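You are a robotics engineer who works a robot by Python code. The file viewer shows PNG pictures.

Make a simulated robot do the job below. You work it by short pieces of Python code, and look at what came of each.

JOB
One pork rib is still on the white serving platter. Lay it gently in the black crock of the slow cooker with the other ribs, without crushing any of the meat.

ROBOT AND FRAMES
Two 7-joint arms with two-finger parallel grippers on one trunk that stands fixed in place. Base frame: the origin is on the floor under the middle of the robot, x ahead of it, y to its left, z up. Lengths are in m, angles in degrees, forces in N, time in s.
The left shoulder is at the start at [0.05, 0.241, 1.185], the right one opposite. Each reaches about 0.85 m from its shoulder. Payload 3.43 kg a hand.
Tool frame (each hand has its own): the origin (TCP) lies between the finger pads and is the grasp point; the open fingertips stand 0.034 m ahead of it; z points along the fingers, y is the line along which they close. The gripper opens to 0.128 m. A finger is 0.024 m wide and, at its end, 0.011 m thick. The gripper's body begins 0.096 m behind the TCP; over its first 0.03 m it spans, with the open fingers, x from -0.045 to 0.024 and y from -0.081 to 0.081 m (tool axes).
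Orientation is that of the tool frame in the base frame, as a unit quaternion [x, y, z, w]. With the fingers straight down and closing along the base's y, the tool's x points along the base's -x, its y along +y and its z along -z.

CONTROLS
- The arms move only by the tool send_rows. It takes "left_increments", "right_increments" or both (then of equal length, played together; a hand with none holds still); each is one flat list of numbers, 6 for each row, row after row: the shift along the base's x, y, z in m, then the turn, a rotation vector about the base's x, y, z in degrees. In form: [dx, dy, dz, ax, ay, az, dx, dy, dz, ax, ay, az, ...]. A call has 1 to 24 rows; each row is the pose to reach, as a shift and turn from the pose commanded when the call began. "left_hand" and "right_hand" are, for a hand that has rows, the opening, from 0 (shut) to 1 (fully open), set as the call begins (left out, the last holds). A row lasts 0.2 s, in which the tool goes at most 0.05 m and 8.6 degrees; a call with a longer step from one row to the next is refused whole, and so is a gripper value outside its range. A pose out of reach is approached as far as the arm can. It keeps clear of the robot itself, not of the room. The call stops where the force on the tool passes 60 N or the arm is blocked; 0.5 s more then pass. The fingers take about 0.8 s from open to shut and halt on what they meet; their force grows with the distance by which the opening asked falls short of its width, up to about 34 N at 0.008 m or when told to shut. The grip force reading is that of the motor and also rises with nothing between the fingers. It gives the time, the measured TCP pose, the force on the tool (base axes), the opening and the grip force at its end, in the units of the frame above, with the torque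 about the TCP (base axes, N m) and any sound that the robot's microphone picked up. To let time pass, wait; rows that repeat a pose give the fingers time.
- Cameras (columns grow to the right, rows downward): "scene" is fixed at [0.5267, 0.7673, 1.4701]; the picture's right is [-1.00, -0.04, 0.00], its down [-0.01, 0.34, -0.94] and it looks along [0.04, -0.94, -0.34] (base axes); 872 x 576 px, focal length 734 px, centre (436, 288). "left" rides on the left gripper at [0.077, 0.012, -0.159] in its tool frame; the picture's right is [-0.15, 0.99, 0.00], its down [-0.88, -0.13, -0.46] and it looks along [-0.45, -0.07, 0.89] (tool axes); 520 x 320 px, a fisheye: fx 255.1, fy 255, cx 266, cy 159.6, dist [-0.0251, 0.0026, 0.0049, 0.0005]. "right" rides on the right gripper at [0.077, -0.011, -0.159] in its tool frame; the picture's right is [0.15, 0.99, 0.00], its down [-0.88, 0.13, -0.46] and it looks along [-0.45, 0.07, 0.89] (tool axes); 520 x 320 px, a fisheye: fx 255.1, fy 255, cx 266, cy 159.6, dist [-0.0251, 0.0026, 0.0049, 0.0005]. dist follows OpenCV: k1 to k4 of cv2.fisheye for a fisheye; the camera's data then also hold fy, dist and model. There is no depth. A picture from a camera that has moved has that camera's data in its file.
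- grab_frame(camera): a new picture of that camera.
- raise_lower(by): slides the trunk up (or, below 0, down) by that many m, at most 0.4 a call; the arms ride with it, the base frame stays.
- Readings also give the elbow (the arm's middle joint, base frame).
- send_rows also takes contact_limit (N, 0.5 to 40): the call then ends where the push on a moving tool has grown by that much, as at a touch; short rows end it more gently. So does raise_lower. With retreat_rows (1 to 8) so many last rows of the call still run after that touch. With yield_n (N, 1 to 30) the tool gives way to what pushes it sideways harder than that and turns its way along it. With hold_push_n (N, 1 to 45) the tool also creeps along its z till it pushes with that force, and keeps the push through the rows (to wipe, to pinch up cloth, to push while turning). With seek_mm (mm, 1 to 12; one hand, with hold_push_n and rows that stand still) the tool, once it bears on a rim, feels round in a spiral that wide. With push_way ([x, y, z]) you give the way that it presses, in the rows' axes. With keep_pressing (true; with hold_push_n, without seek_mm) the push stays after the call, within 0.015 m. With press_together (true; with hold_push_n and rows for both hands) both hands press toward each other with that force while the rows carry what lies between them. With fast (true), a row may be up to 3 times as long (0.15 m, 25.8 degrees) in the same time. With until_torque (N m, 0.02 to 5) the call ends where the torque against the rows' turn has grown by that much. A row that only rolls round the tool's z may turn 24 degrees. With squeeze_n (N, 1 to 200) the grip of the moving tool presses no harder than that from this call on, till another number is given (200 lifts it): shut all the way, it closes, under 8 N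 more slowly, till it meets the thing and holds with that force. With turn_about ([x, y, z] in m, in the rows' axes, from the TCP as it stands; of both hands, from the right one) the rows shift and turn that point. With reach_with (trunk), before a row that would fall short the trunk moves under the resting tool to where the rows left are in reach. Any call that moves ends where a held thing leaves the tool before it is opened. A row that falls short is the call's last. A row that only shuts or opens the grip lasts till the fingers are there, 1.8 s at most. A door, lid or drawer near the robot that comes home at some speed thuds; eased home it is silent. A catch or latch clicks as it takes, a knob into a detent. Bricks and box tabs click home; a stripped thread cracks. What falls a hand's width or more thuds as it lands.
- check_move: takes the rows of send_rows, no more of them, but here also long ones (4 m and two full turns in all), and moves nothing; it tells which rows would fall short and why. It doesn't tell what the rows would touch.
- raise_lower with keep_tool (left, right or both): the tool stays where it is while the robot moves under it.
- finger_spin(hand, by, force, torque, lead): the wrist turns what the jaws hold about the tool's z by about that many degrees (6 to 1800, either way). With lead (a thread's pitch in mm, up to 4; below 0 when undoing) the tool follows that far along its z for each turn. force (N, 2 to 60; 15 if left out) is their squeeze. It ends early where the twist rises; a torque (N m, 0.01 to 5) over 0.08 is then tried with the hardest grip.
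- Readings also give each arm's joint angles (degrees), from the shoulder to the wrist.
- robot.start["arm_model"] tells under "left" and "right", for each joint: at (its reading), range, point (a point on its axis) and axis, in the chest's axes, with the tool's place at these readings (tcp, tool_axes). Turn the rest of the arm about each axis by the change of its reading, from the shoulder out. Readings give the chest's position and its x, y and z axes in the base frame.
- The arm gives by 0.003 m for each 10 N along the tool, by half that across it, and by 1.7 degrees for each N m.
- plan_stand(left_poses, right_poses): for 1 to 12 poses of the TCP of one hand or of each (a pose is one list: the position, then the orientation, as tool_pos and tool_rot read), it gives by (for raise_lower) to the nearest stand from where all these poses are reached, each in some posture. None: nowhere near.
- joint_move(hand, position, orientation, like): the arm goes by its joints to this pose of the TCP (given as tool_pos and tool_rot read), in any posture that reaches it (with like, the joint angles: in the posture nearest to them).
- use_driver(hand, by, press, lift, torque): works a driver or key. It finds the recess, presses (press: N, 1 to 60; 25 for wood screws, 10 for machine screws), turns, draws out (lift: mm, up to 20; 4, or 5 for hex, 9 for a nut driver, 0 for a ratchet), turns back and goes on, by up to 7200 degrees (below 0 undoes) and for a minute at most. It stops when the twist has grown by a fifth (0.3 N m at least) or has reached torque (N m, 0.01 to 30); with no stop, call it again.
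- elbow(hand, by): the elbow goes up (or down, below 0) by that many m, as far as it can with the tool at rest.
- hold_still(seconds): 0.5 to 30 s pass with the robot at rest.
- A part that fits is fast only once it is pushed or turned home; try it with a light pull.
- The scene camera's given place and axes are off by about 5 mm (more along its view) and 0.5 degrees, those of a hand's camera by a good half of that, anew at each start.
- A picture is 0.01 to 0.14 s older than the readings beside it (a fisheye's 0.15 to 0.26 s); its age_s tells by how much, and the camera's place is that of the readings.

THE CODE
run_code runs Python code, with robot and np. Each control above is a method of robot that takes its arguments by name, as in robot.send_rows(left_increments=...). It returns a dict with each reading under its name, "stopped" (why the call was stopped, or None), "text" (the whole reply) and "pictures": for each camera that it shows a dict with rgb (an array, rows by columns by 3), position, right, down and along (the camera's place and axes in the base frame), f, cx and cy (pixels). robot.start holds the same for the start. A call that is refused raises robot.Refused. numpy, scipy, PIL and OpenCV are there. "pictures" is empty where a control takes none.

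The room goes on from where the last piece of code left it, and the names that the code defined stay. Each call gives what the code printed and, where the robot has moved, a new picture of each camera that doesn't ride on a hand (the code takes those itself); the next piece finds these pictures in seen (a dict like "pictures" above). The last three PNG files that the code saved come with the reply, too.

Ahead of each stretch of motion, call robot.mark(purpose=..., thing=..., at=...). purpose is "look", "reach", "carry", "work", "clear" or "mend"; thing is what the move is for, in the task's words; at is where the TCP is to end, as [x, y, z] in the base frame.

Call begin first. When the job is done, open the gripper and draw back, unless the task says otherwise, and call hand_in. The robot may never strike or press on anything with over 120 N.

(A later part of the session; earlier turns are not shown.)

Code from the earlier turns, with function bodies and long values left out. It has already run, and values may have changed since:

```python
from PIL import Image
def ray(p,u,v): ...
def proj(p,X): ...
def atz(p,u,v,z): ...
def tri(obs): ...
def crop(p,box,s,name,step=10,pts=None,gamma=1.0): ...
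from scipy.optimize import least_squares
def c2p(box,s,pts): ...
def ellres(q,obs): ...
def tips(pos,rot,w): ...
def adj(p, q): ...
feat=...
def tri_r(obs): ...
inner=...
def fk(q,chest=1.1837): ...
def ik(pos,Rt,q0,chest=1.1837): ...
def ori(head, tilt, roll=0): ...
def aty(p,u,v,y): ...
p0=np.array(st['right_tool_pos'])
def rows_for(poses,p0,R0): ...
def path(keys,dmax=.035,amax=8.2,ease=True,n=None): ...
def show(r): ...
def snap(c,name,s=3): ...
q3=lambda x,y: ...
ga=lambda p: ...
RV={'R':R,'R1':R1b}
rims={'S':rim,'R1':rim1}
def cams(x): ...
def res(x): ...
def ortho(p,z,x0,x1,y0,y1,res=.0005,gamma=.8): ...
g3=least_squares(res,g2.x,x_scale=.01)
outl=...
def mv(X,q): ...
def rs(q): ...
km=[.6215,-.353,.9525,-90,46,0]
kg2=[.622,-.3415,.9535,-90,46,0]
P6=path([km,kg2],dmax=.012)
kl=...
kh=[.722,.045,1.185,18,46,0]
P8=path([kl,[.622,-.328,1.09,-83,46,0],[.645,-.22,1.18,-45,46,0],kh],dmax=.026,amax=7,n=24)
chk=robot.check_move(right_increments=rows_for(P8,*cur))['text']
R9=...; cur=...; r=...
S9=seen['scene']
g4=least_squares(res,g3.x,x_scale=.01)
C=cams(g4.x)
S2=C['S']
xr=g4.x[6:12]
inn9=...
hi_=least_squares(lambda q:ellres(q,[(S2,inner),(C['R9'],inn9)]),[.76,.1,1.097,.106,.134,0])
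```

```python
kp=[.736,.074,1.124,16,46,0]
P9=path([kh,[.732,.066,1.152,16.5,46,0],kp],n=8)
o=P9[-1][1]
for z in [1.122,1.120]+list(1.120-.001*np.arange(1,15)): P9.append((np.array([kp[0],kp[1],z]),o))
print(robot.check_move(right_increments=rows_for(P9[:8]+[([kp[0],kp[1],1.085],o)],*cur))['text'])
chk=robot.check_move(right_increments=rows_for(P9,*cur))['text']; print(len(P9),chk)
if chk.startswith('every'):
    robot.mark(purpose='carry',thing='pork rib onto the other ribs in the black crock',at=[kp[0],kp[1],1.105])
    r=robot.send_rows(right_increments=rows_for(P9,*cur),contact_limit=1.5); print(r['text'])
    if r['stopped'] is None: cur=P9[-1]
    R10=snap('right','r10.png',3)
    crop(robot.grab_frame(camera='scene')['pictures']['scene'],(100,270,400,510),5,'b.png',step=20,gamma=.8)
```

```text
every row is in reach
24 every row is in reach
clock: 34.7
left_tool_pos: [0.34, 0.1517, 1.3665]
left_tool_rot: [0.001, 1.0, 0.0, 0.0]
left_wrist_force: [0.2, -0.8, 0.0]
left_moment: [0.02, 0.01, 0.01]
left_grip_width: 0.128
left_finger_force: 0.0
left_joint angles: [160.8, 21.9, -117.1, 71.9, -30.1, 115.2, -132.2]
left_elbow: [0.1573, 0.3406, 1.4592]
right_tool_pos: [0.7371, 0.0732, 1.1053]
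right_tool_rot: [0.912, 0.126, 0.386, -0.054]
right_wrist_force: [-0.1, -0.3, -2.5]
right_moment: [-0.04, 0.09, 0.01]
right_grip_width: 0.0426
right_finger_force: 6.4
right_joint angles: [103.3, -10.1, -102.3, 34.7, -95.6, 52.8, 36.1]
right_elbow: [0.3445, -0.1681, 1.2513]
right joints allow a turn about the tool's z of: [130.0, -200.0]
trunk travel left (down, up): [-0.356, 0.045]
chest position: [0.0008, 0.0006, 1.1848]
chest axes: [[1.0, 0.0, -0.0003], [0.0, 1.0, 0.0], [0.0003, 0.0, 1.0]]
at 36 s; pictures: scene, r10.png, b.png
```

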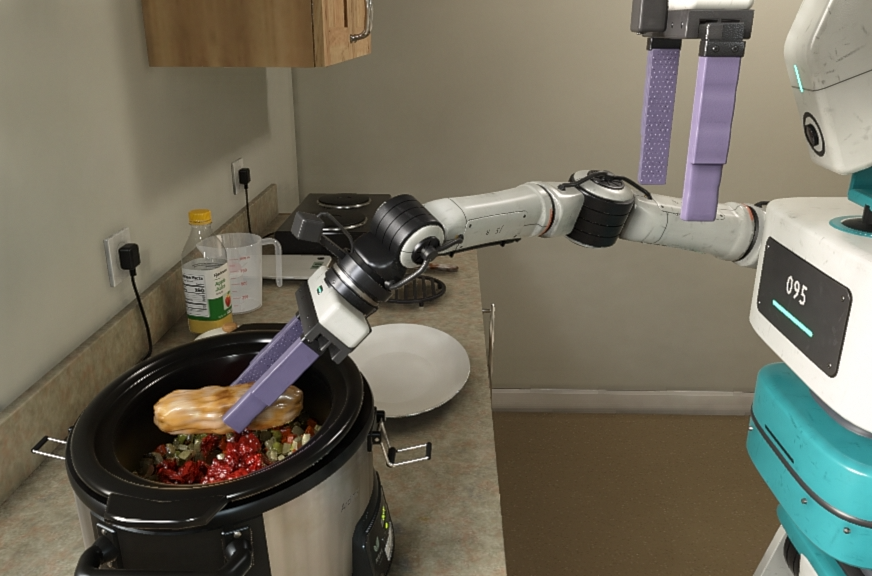

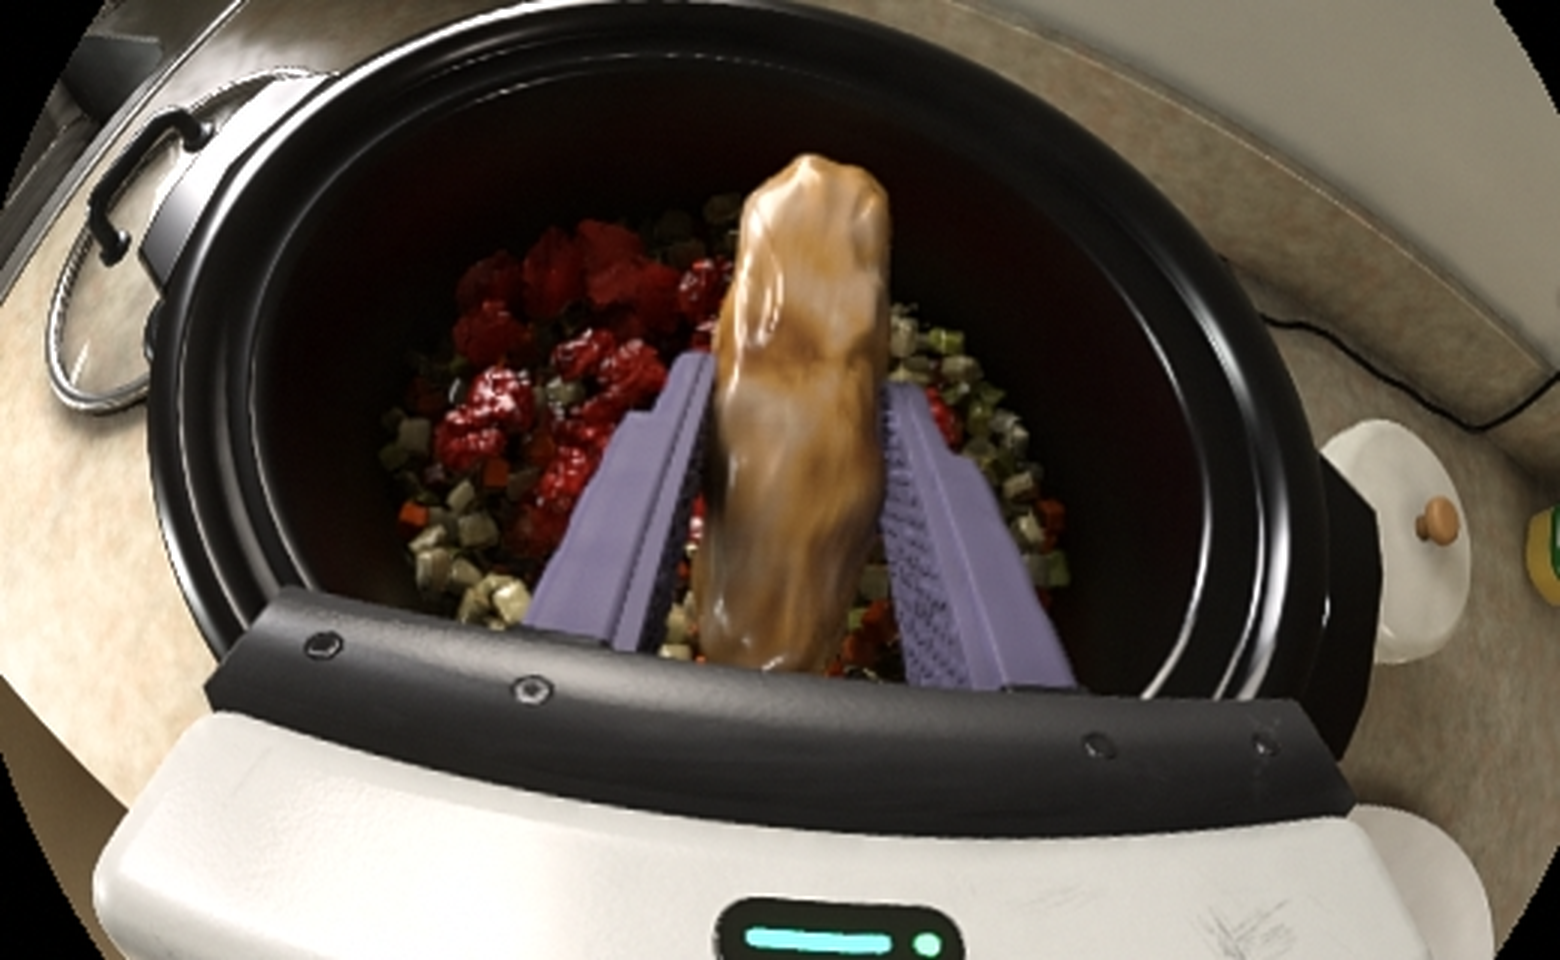

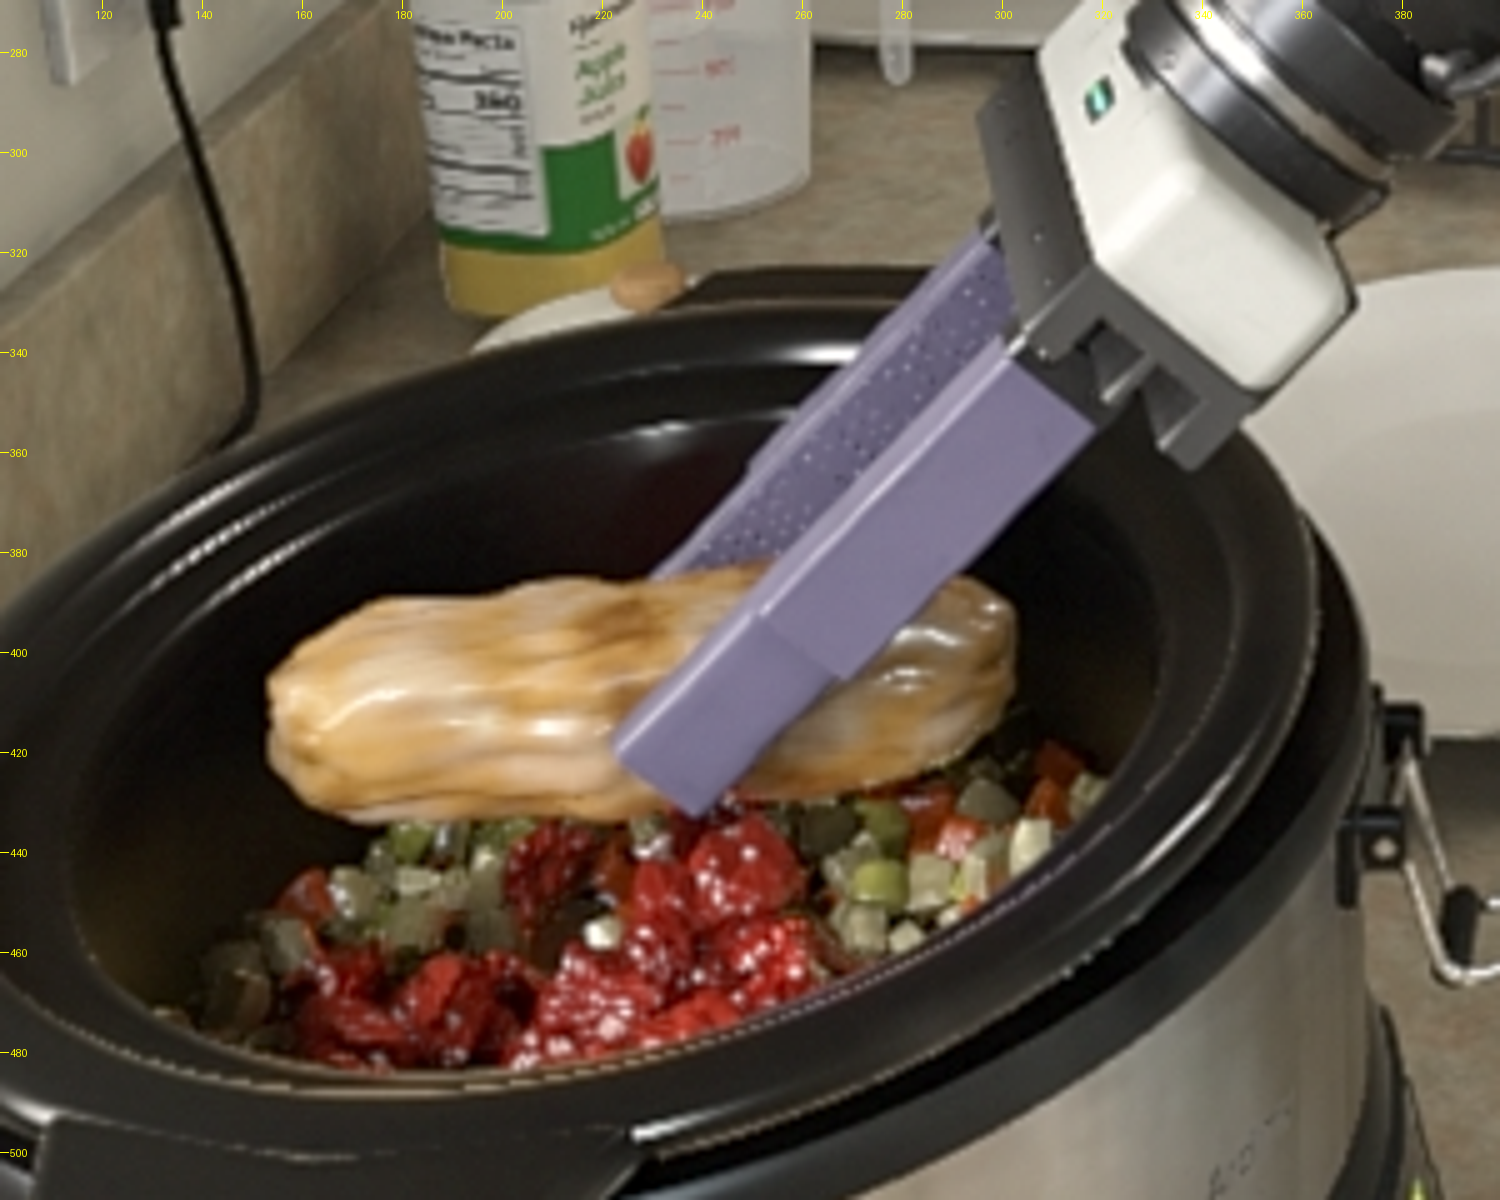

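```python
S10=robot.grab_frame(camera='scene')['pictures']['scene']
R10b=robot.grab_frame(camera='right')['pictures']['right']; R10a=adj(R10b,xr)
S10a=adj(S10,g4.x[:6])
crop(S10,(110,370,340,500),7,'b.png',gamma=.65)
crop(R10b,(110,40,380,240),6,'c.png',gamma=.5)
Image.fromarray(np.hstack([np.vstack([ortho(p,z,.65,.88,-.04,.24,gamma=.55) for p in(S10a,R10a)]) for z in(1.01,1.025,1.04)])).save('a.png')
```

```text
at 37 s; pictures: b.png, c.png, a.png
```

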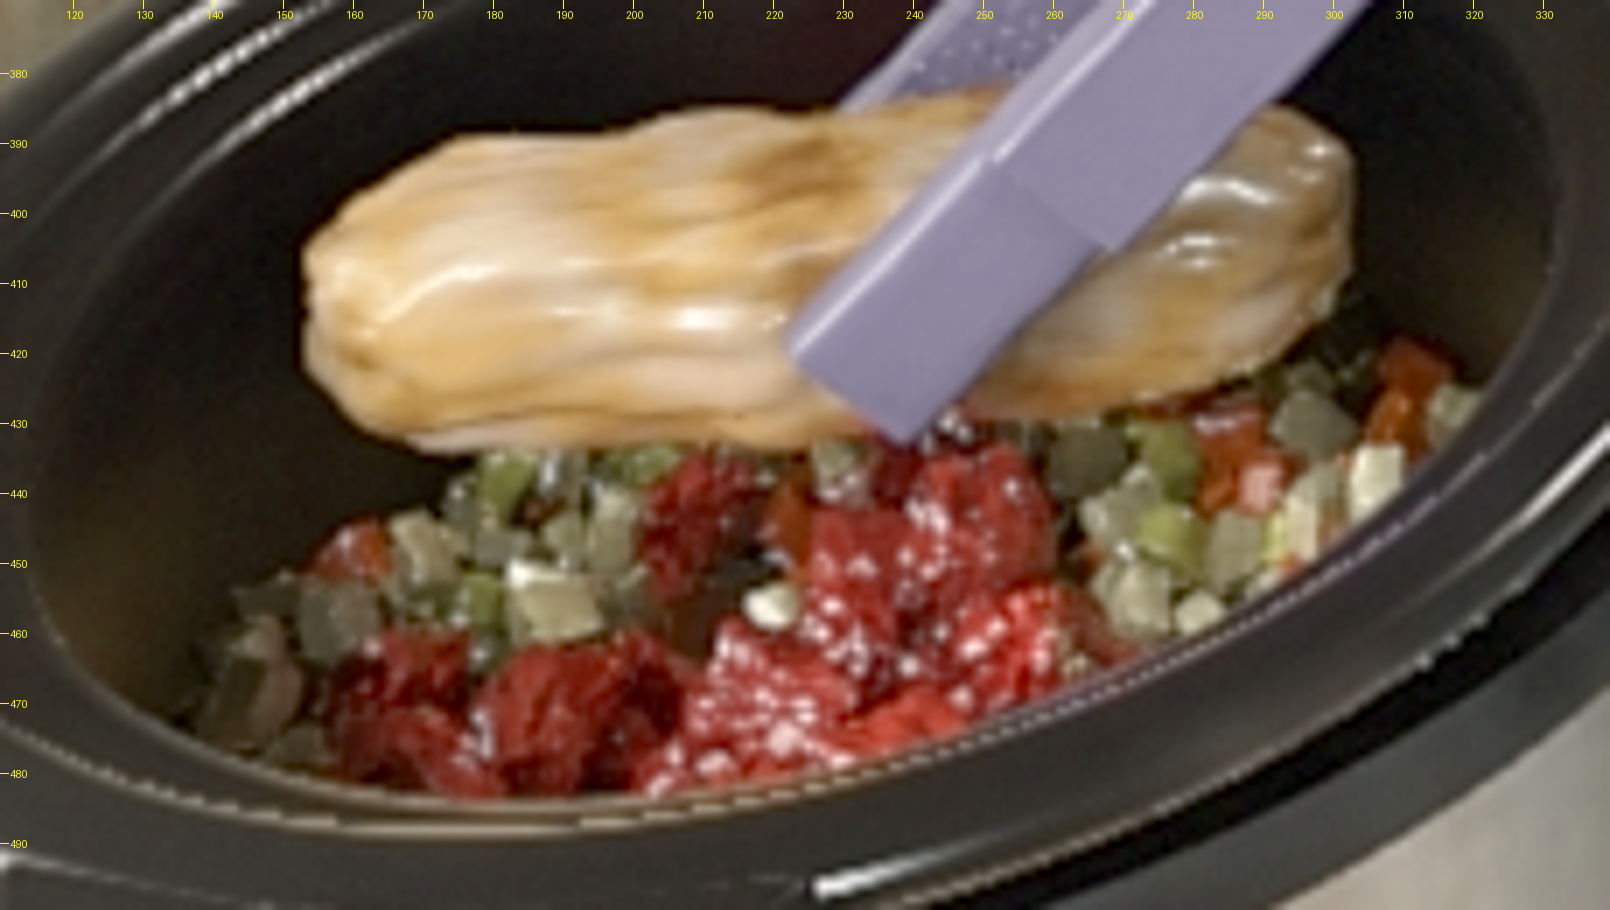

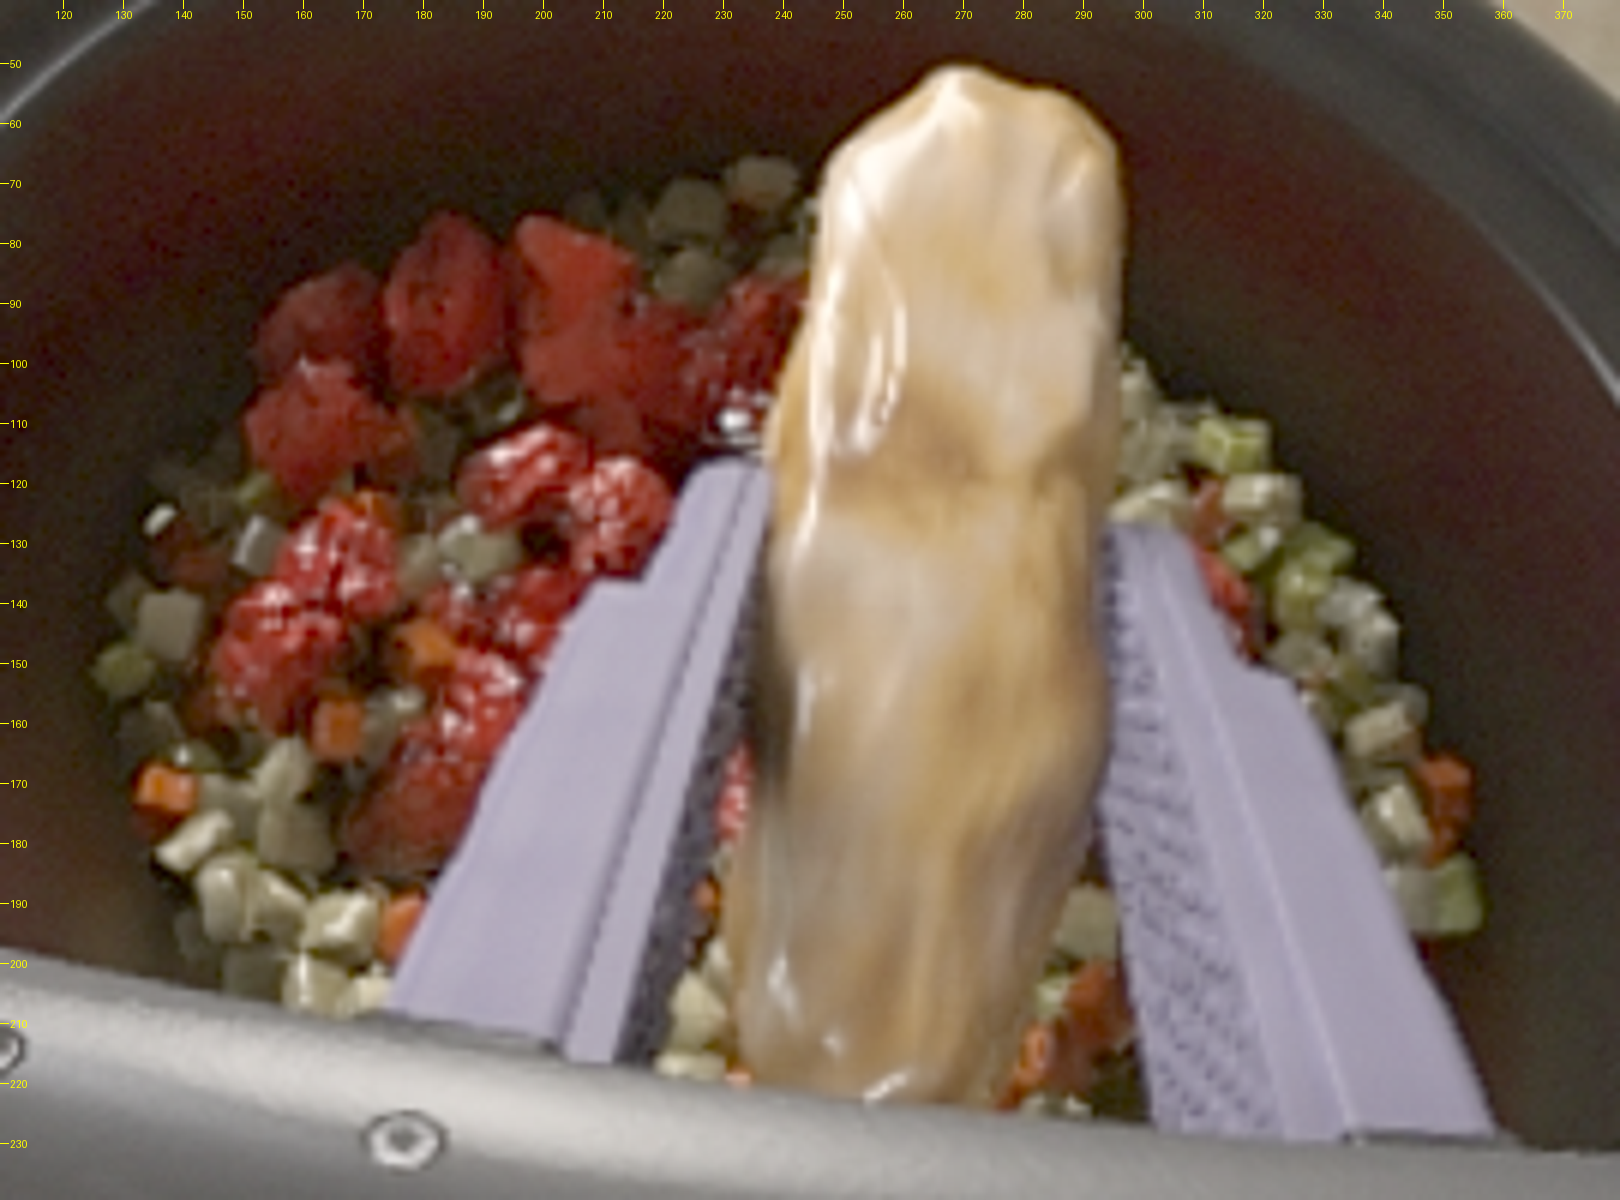

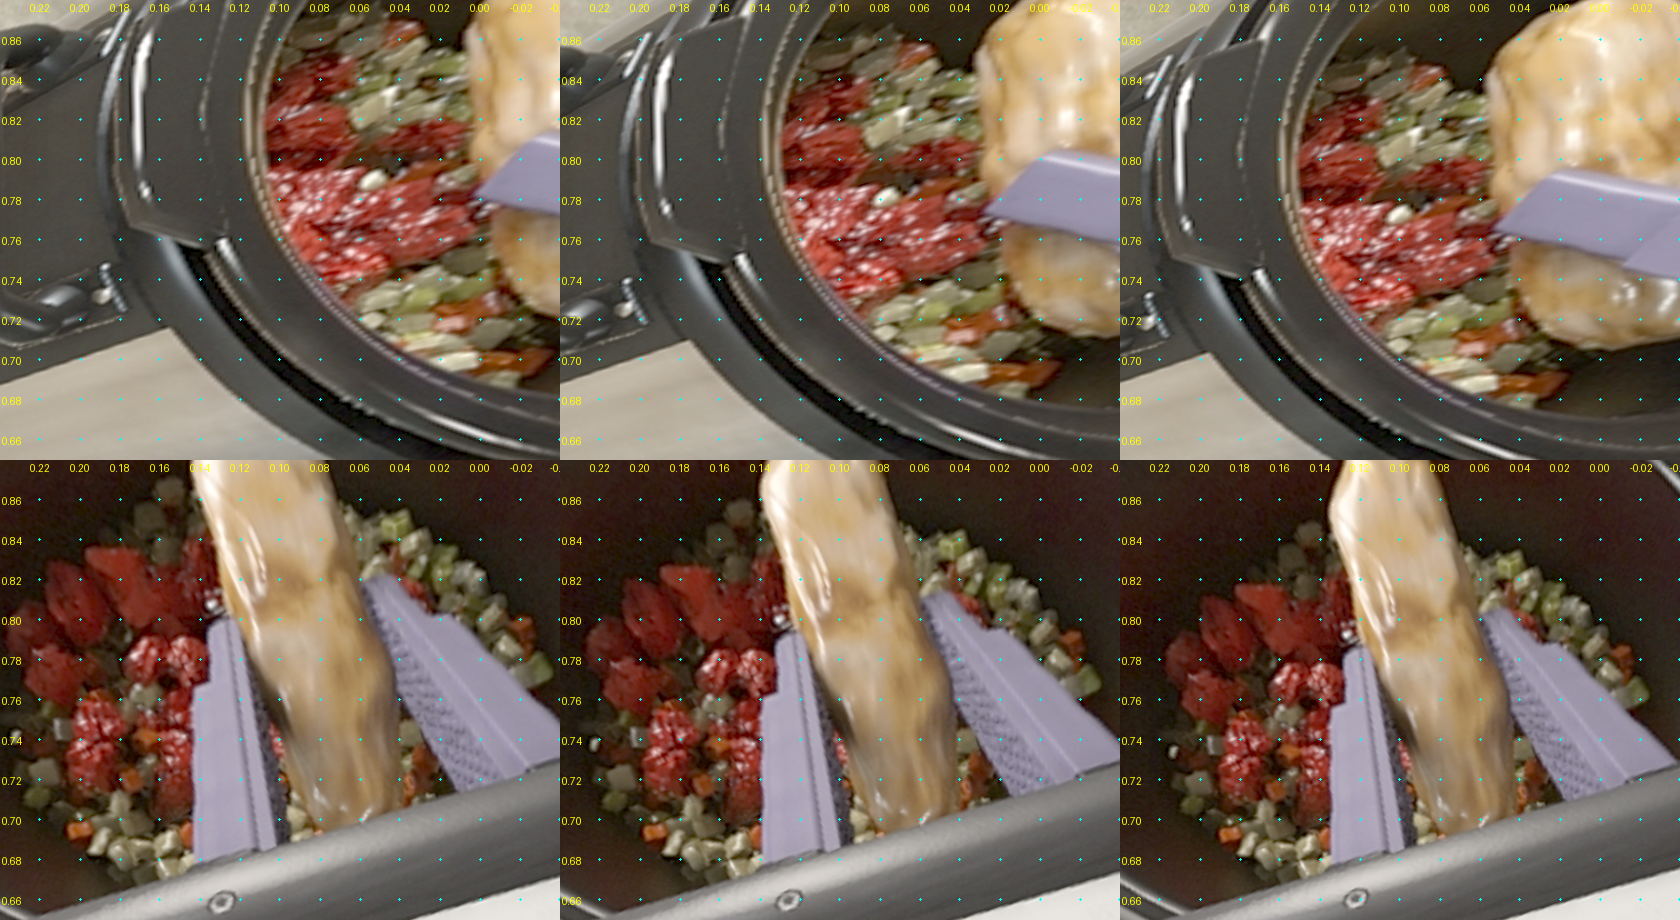

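```python
print('box corner',aty(S2,572,87.3,-.1435+.018)-p0,'rail',aty(S2,598,94,-.1435+.07)-p0)
p5=np.array([.6259,-.3053,1.0183])
cand=np.array([[-.045,sy*.018,zz] for zz in(-.096,-.103,-.11) for sy in(-1,1)])
print(np.round(proj(S2,p5+ori(-90,46).apply(cand)),1),'seen v=332, u=371..392')
HP=np.array([[-.046,y,z] for y in np.linspace(-.019,.019,5) for z in np.linspace(-.145,-.103,8)]+[[x,y,-.103] for y in np.linspace(-.019,.019,5) for x in(-.04,-.03)]+[[-.025,y,z] for y in np.linspace(-.075,.075,11) for z in np.linspace(-.15,-.096,6)]+[[-.014,y,z] for y in(-.045,-.022,.022,.045) for z in np.linspace(-.096,0,10)])
def clear(p,o):
    X=p+o.apply(HP); dx,dy=X[:,0]-.7576,X[:,1]-.103
    n=lambda a,b:np.hypot(dx/a,dy/b)
    top=np.where(n(.102,.132)<1,1.0,np.where(n(.115,.155)<1,1.102,np.where(n(.142,.187)<1,1.114,1.095)))
    return (X[:,2]-top).min()
k10=[kp[0],kp[1],1.106,16,46,0]
for ke in([.736,.074,1.08,16,46,0],[.733,.068,1.072,16,42,0],[.731,.062,1.068,16,39.5,0],[.728,.058,1.064,16,37.5,0]):
    o=ori(*ke[3:]);p=np.array(ke[:3])
    print(ke,round(clear(p,o),4),round(np.linalg.norm(p-.236*o.as_matrix()[:,2]-[.05,-.241,1.184]),4),robot.check_move(right_increments=rows_for([(p,o)],*cur))['text'])
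```

```text
box corner [0.04459909 0.018      0.10010611] rail [0.02335055 0.07       0.09680994]
[[371.2 333.7]
 [396.  334. ]
 [370.7 332. ]
 [395.6 332.2]
 [370.2 330.2]
 [395.3 330.5]] seen v=332, u=371..392
[0.736, 0.074, 1.08, 16, 46, 0] 0.0045 0.5906 every row is in reach
[0.733, 0.068, 1.072, 16, 42, 0] 0.0038 0.5972 every row is in reach
[0.731, 0.062, 1.068, 16, 39.5, 0] 0.0042 0.6007 every row is in reach
[0.728, 0.058, 1.064, 16, 37.5, 0] 0.0037 0.6027 every row is in reach
at 37 s; pictures: scene
```

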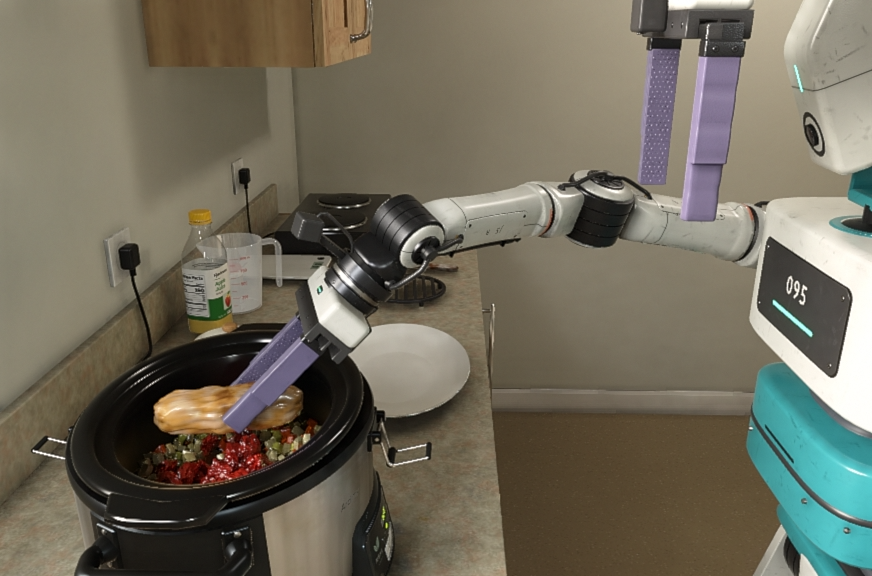

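```python
k11=[.734,.070,1.078,16,43.5,0]
P10=path([k10,k11],ease=False,n=24); print(min(clear(*p) for p in P10))
robot.mark(purpose='carry',thing='pork rib onto the other ribs in the black crock',at=k11[:3])
r=robot.send_rows(right_increments=rows_for(P10,*cur),contact_limit=1.5); show(r)
if r['stopped'] is None: cur=P10[-1]
R11=snap('right','r11.png',3)
S11=robot.grab_frame(camera='scene')['pictures']['scene']
crop(S11,(100,270,400,510),5,'b.png',step=20,gamma=.7)
```

```text
0.00704924973235288
{'stopped': None, 'clock': 42.4, 'right_tool_pos': [0.7343, 0.0707, 1.0773], 'right_tool_rot': [0.919, 0.128, 0.369, -0.052], 'right_wrist_force': [0.7, 0.0, -2.8], 'right_moment': [0.01, 0.03, 0.01], 'right_grip_width': 0.0426, 'right_finger_force': 6.2, 'right_joint angles': [101.0, -10.2, -102.8, 34.2, -95.5, 52.8, 35.4], 'right_elbow': [0.3448, -0.1673, 1.2392], "right joints allow a turn about the tool's z of": [140.0, -200.0], 'chest position': [0.0008, 0.0006, 1.1848]}
at 44 s; pictures: scene, r11.png, b.png
```

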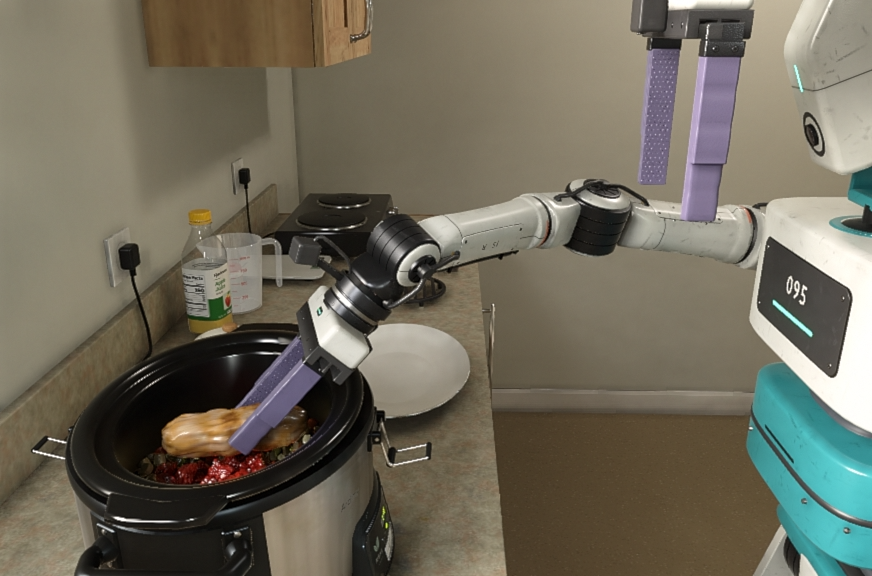

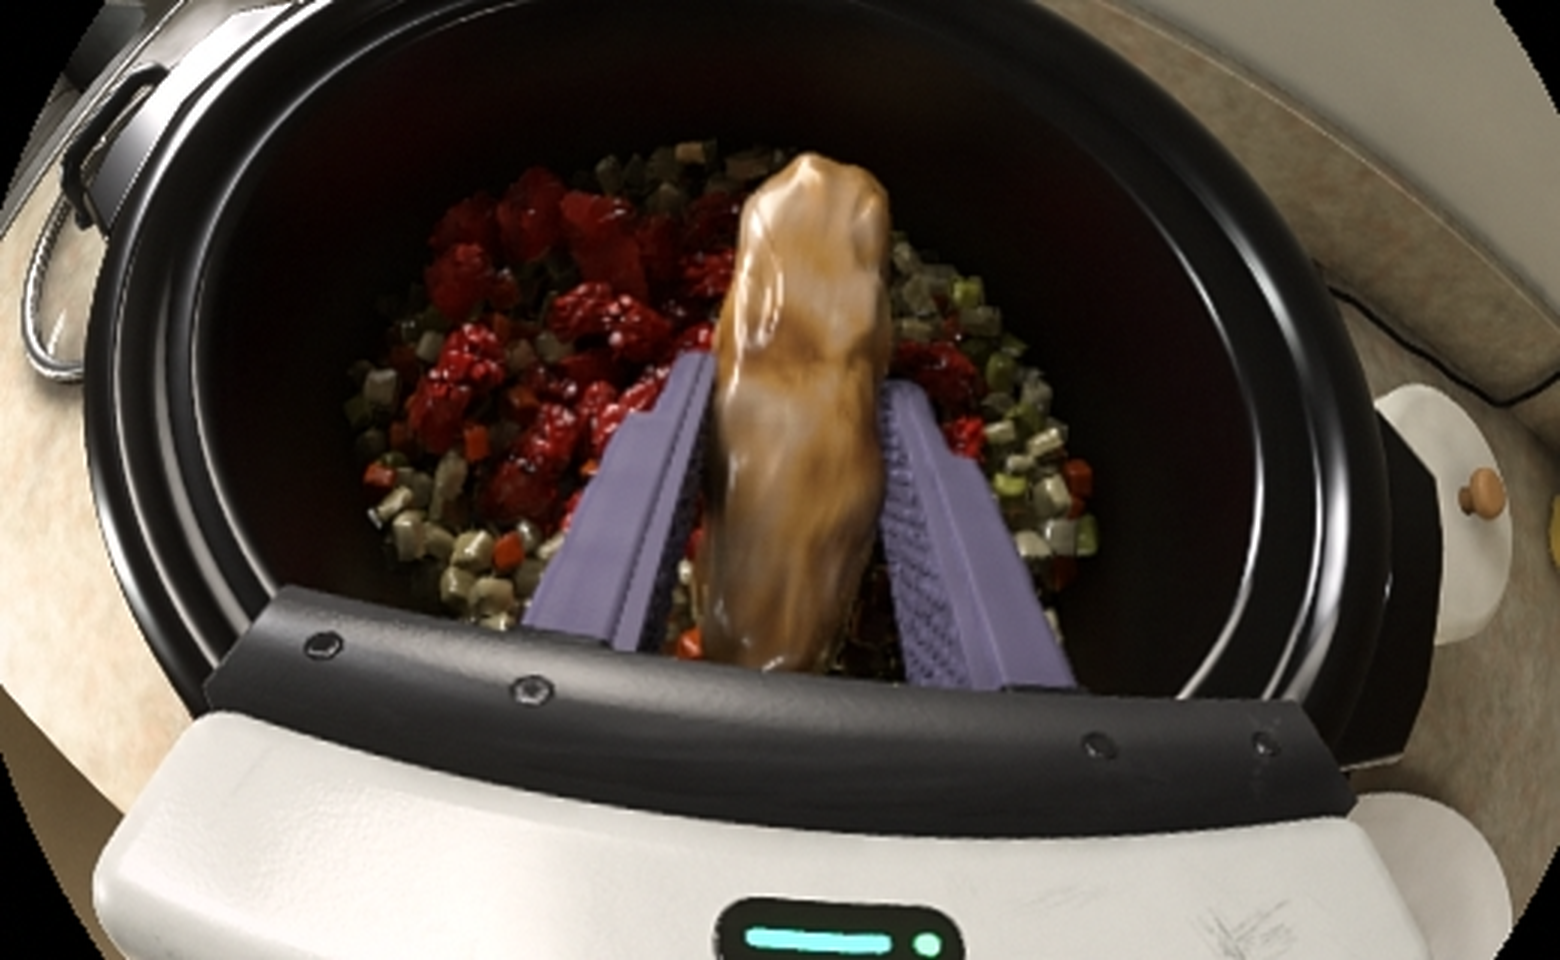

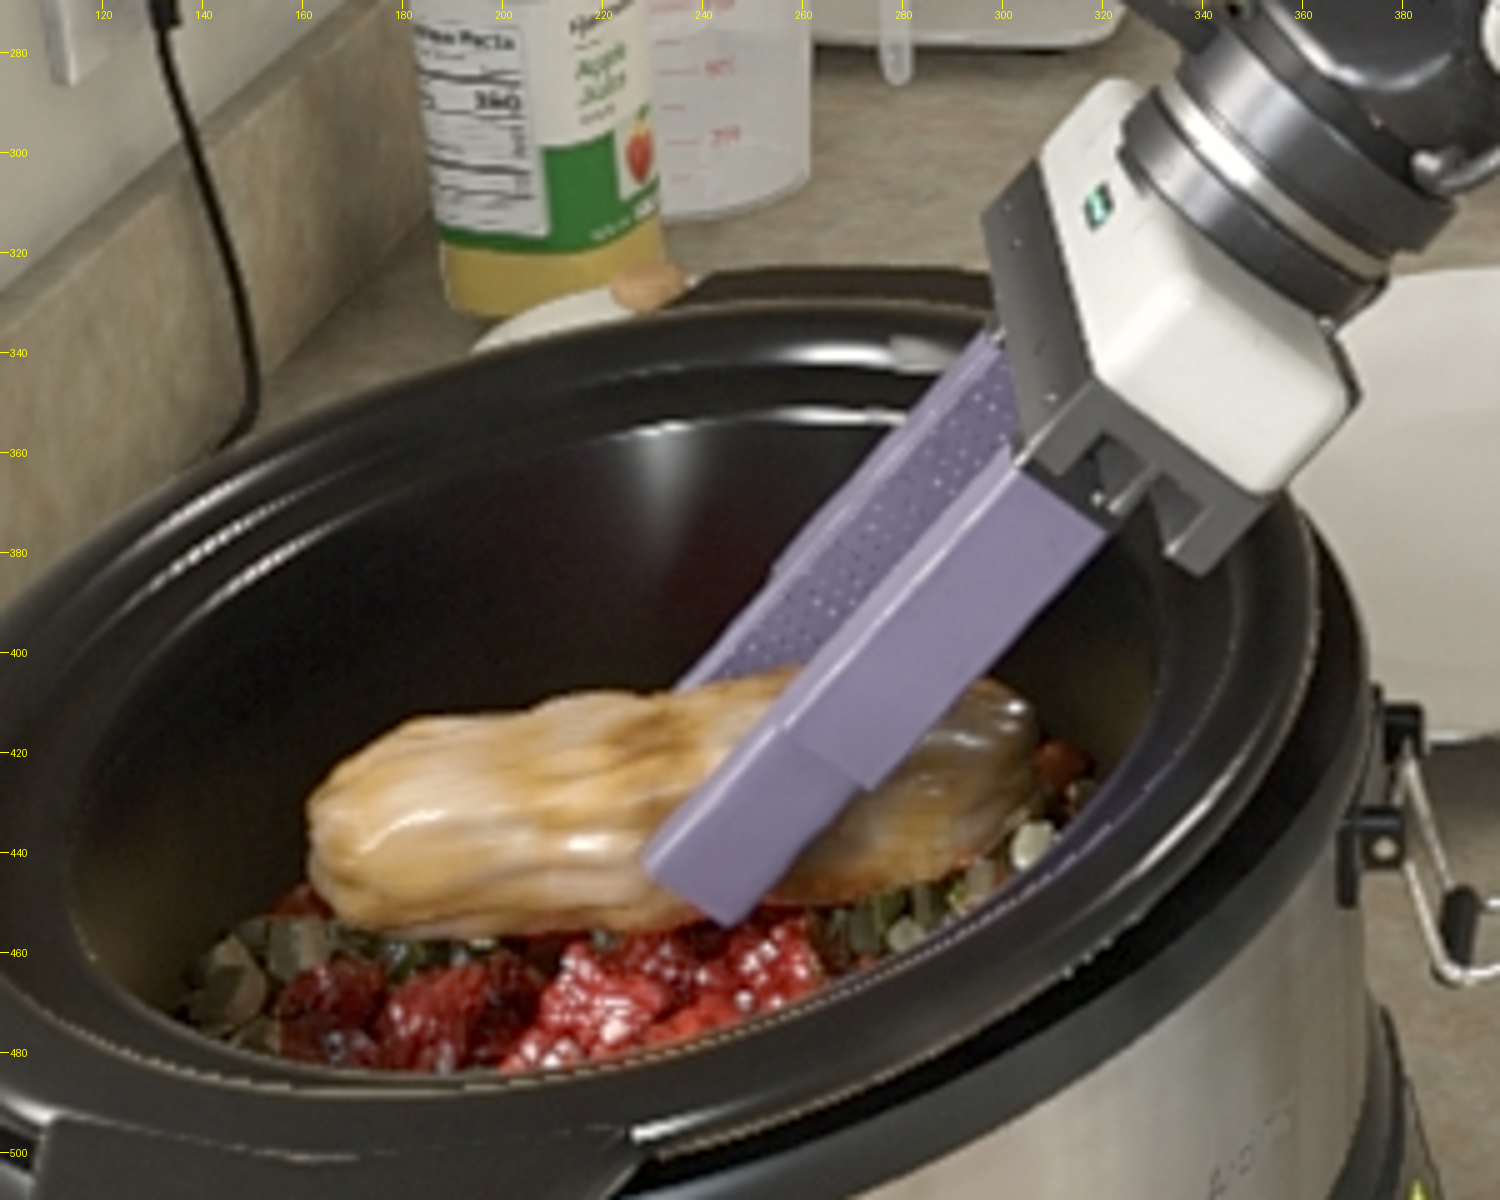

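```python
from scipy.optimize import minimize
# rib outline in the tool frame
O=np.array([atz(C['R2'],u,v,.936) for u,v in outl])+[0,-.0165,0]
og=ori(-90,46); pg=np.array([.6215,-.3421,.9531])
O[:,0]+=pg[0]-O[:,0].mean()
RB=og.inv().apply(O-pg); RC=og.inv().apply(np.array([.6215,-.3675,.933])-pg)
BOT=og.inv().apply(np.array([[.6215,-.3675+d,.914] for d in(-.055,0,.055)])-pg)
def wall(p,o):
    X=p+o.apply(RB); a=.094+(X[:,2]-1.04)*.13; b=.126+(X[:,2]-1.04)*.13
    return np.hypot((X[:,0]-.7576)/a,(X[:,1]-.103)/b).max()
def reach(p,o): return np.linalg.norm(p-.236*o.as_matrix()[:,2]-[.05,-.241,1.184])
print('now',wall(*cur),reach(*cur),clear(*cur),(cur[0]+cur[1].apply(BOT))[:,2])
for T in(40,38,36,34,32,30):
    def cost(v):
        p=np.array([v[0],v[1],1.06]);o=ori(v[2]*100,T)
        return max((reach(p,o)-.604)/.1,wall(p,o)-.97)+1e-2*(v[2]-.16)**2
    s=minimize(cost,[.733,.06,.16],method='Nelder-Mead'); v=s.x;o=ori(v[2]*100,T)
    p=np.array([v[0],v[1],1.06]); p[2]+=.003-clear(p,o)
    print(T,np.round(p,4),round(v[2]*100,1),round(wall(p,o),3),round(reach(p,o),4),np.round((p+o.apply(BOT))[:,2],3),robot.check_move(right_increments=rows_for([(p,o)],*cur))['text'][:110])
R11a=adj(R11,xr)
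for n,a,b in[('carrot L',(137,171),q3(379,474)),('green R',(352,189),q3(1085,535)),('carrot R',(351,171),q3(1077,477)),('onion L',(138,143),q3(380,386)),('celery far',(315,113),q3(967,292))]:
    print(n,tri([(R10a,*a),(R11a,*b)]))
print('carrot',tri([(S2,289,438),(R10a,281,215)]),'green',tri([(S2,181.5,437),(R10a,315,113)]),'tom',tri([(S2,186,471),(R10a,234,104)]))
crop(S11,(100,270,400,510),5,'b.png',step=20,gamma=.7,pts=proj(S2,cur[0]+cur[1].apply(np.vstack([RB,BOT,HP[:40:8]]))))
```

```text
now 0.8669795897682988 0.5947607706527586 0.00704924973235288 [1.03543022 1.03782928 1.04022835]
40 [0.7298 0.0709 1.0677] 27.1 0.912 0.5999 [1.02  1.026 1.032] every row is in reach
38 [0.7306 0.0595 1.0642] 16.5 0.959 0.6038 [1.014 1.022 1.03 ] every row is in reach
36 [0.7296 0.0539 1.0615] 17.4 0.996 0.6069 [1.009 1.019 1.028] every row is in reach
34 [0.7233 0.0587 1.0598] 16.9 1.034 0.6104 [1.005 1.016 1.028] every row is in reach
32 [0.7188 0.0594 1.0581] 16.8 1.074 0.6139 [1.001 1.014 1.027] right hand would fall short: row 1 (row 1: the arm is stretched; short by 0.007 m and 3.0 degrees; no clear po
30 [0.7145 0.0596 1.0566] 16.7 1.113 0.6174 [0.997 1.012 1.027] right hand would fall short: row 1 (row 1: the arm would meet the robot's body; short by 0.012 m and 5.0 degre
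carrot L (array([0.69493893, 0.19984266, 1.01189417]), [0.0001, 0.0001])
green R (array([ 0.76534975, -0.01960411,  1.03718313]), [0.0002, 0.0002])
carrot R (array([ 0.80438877, -0.02833618,  0.99139466]), [0.0001, 0.0001])
onion L (array([0.72017599, 0.2067667 , 1.02878666]), [0.0008, 0.0008])
celery far (array([0.85032292, 0.04034425, 1.00571244]), [0.0015, 0.0015])
carrot (array([0.71423029, 0.03826804, 1.02549047]), [0.0012, 0.0012]) green (array([0.83563397, 0.04396159, 1.02845656]), [0.0002, 0.0002]) tom (array([0.80002679, 0.12781639, 1.03926121]), [0.0003, 0.0003])
at 49 s; pictures: scene, b.png
```

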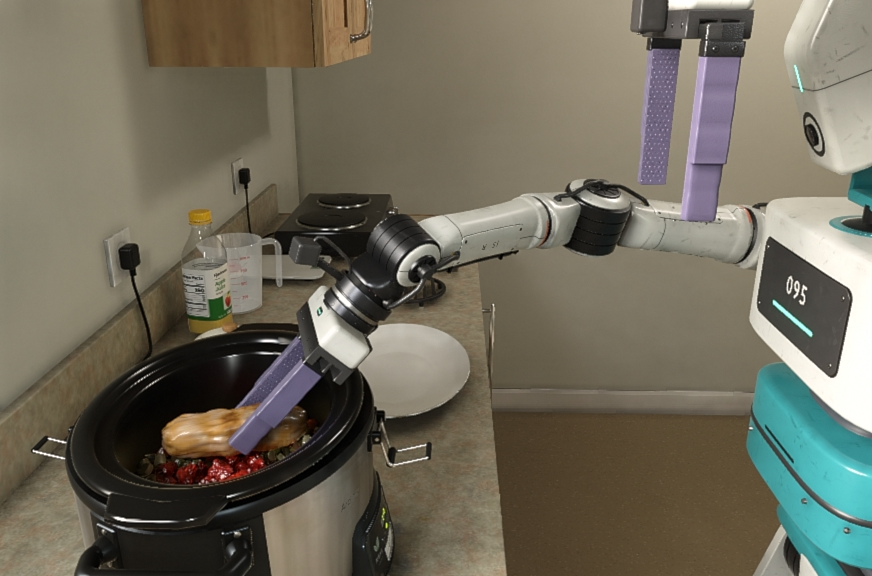

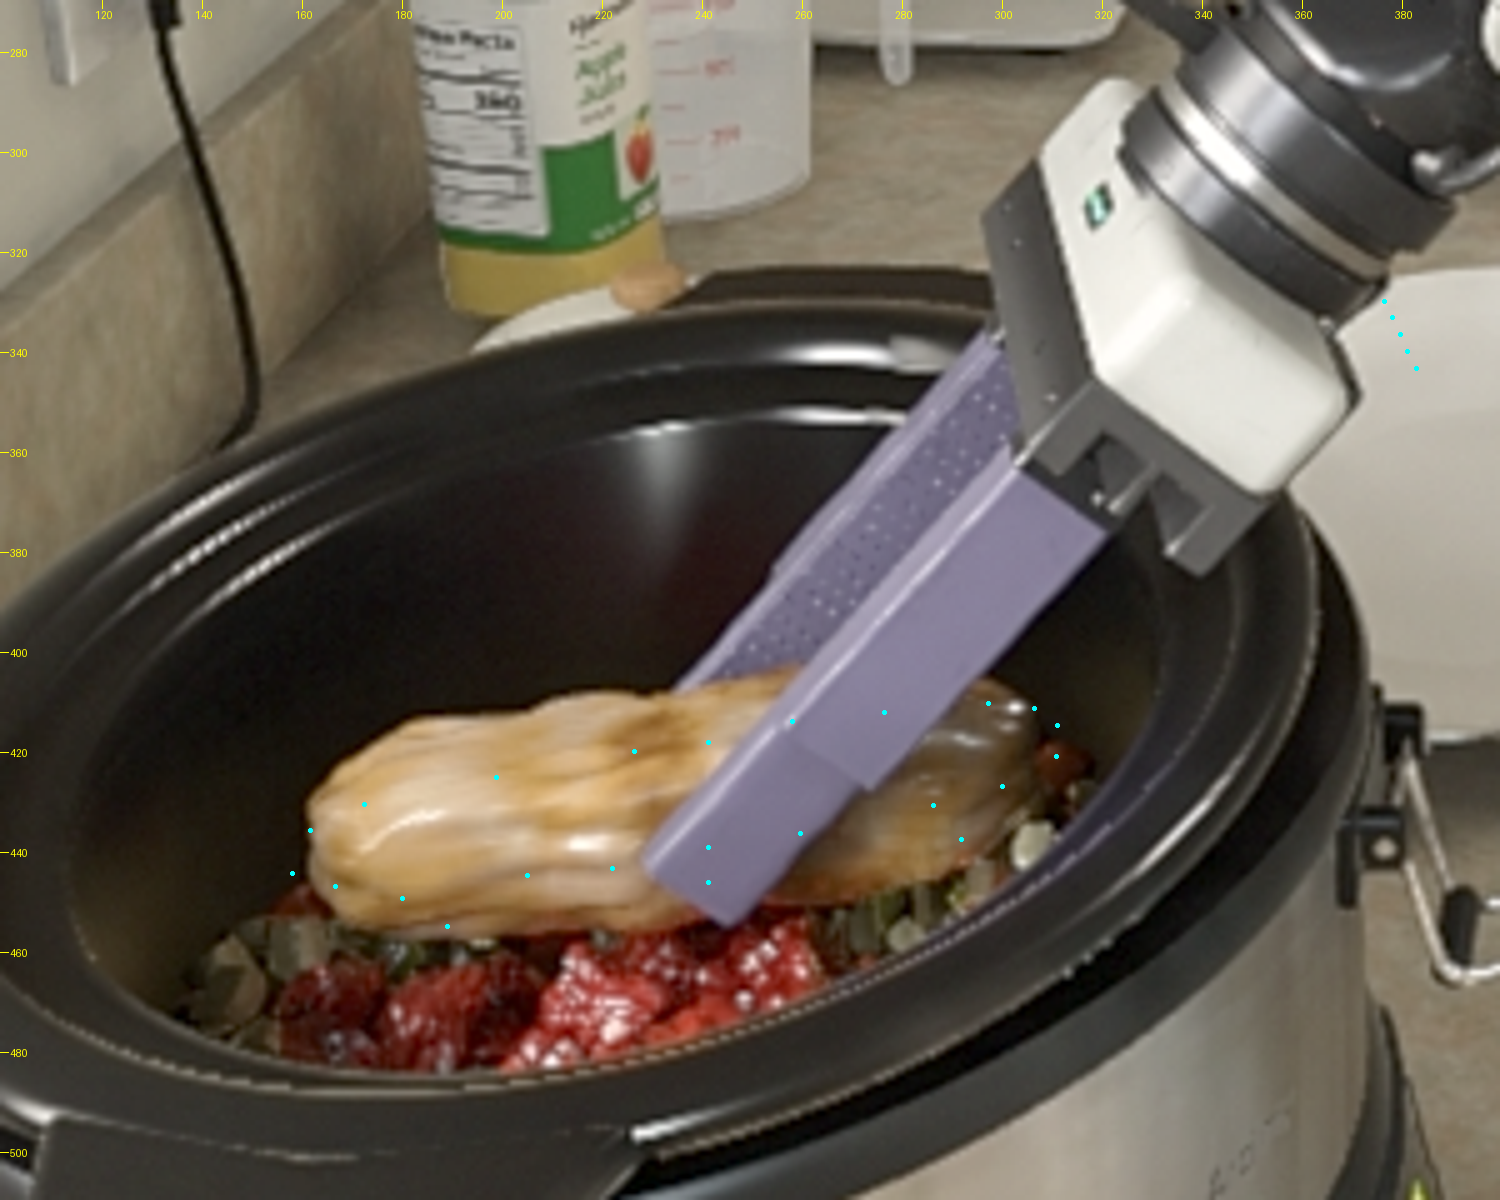

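```python
k12=[.7306,.0605,1.0648,16.5,38,0]
P11=path([k11,k12],ease=False,n=16)
robot.mark(purpose='carry',thing='pork rib onto the other ribs in the black crock',at=k12[:3])
r=robot.send_rows(right_increments=rows_for(P11,*cur),contact_limit=1.5); show(r)
if r['stopped'] is None: cur=P11[-1]
R12=robot.grab_frame(camera='right')['pictures']['right']
S12=robot.grab_frame(camera='scene')['pictures']['scene']
crop(R12,(90,20,400,240),5,'c.png',step=20,gamma=.55)
crop(S12,(100,270,400,510),5,'b.png',step=20,gamma=.7)
```

```text
{'stopped': "stopped in row 16 (right hand): the force on the tool changed by as much as was asked; the commanded pose now lies on the row's line, as far along as the tool got", 'clock': 52.5, 'right_tool_pos': [0.7325, 0.061, 1.0661], 'right_tool_rot': [0.934, 0.133, 0.329, -0.047], 'right_wrist_force': [0.2, 0.1, -0.7], 'right_moment': [0.0, -0.01, -0.02], 'right_grip_width': 0.0426, 'right_finger_force': 6.0, 'right_joint angles': [99.5, -13.0, -100.2, 26.1, -91.3, 57.4, 26.8], 'right_elbow': [0.3423, -0.1553, 1.2315], "right joints allow a turn about the tool's z of": [140.0, -190.0], 'chest position': [0.0005, 0.0005, 1.1848]}
at 53 s; pictures: scene, c.png, b.png
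```

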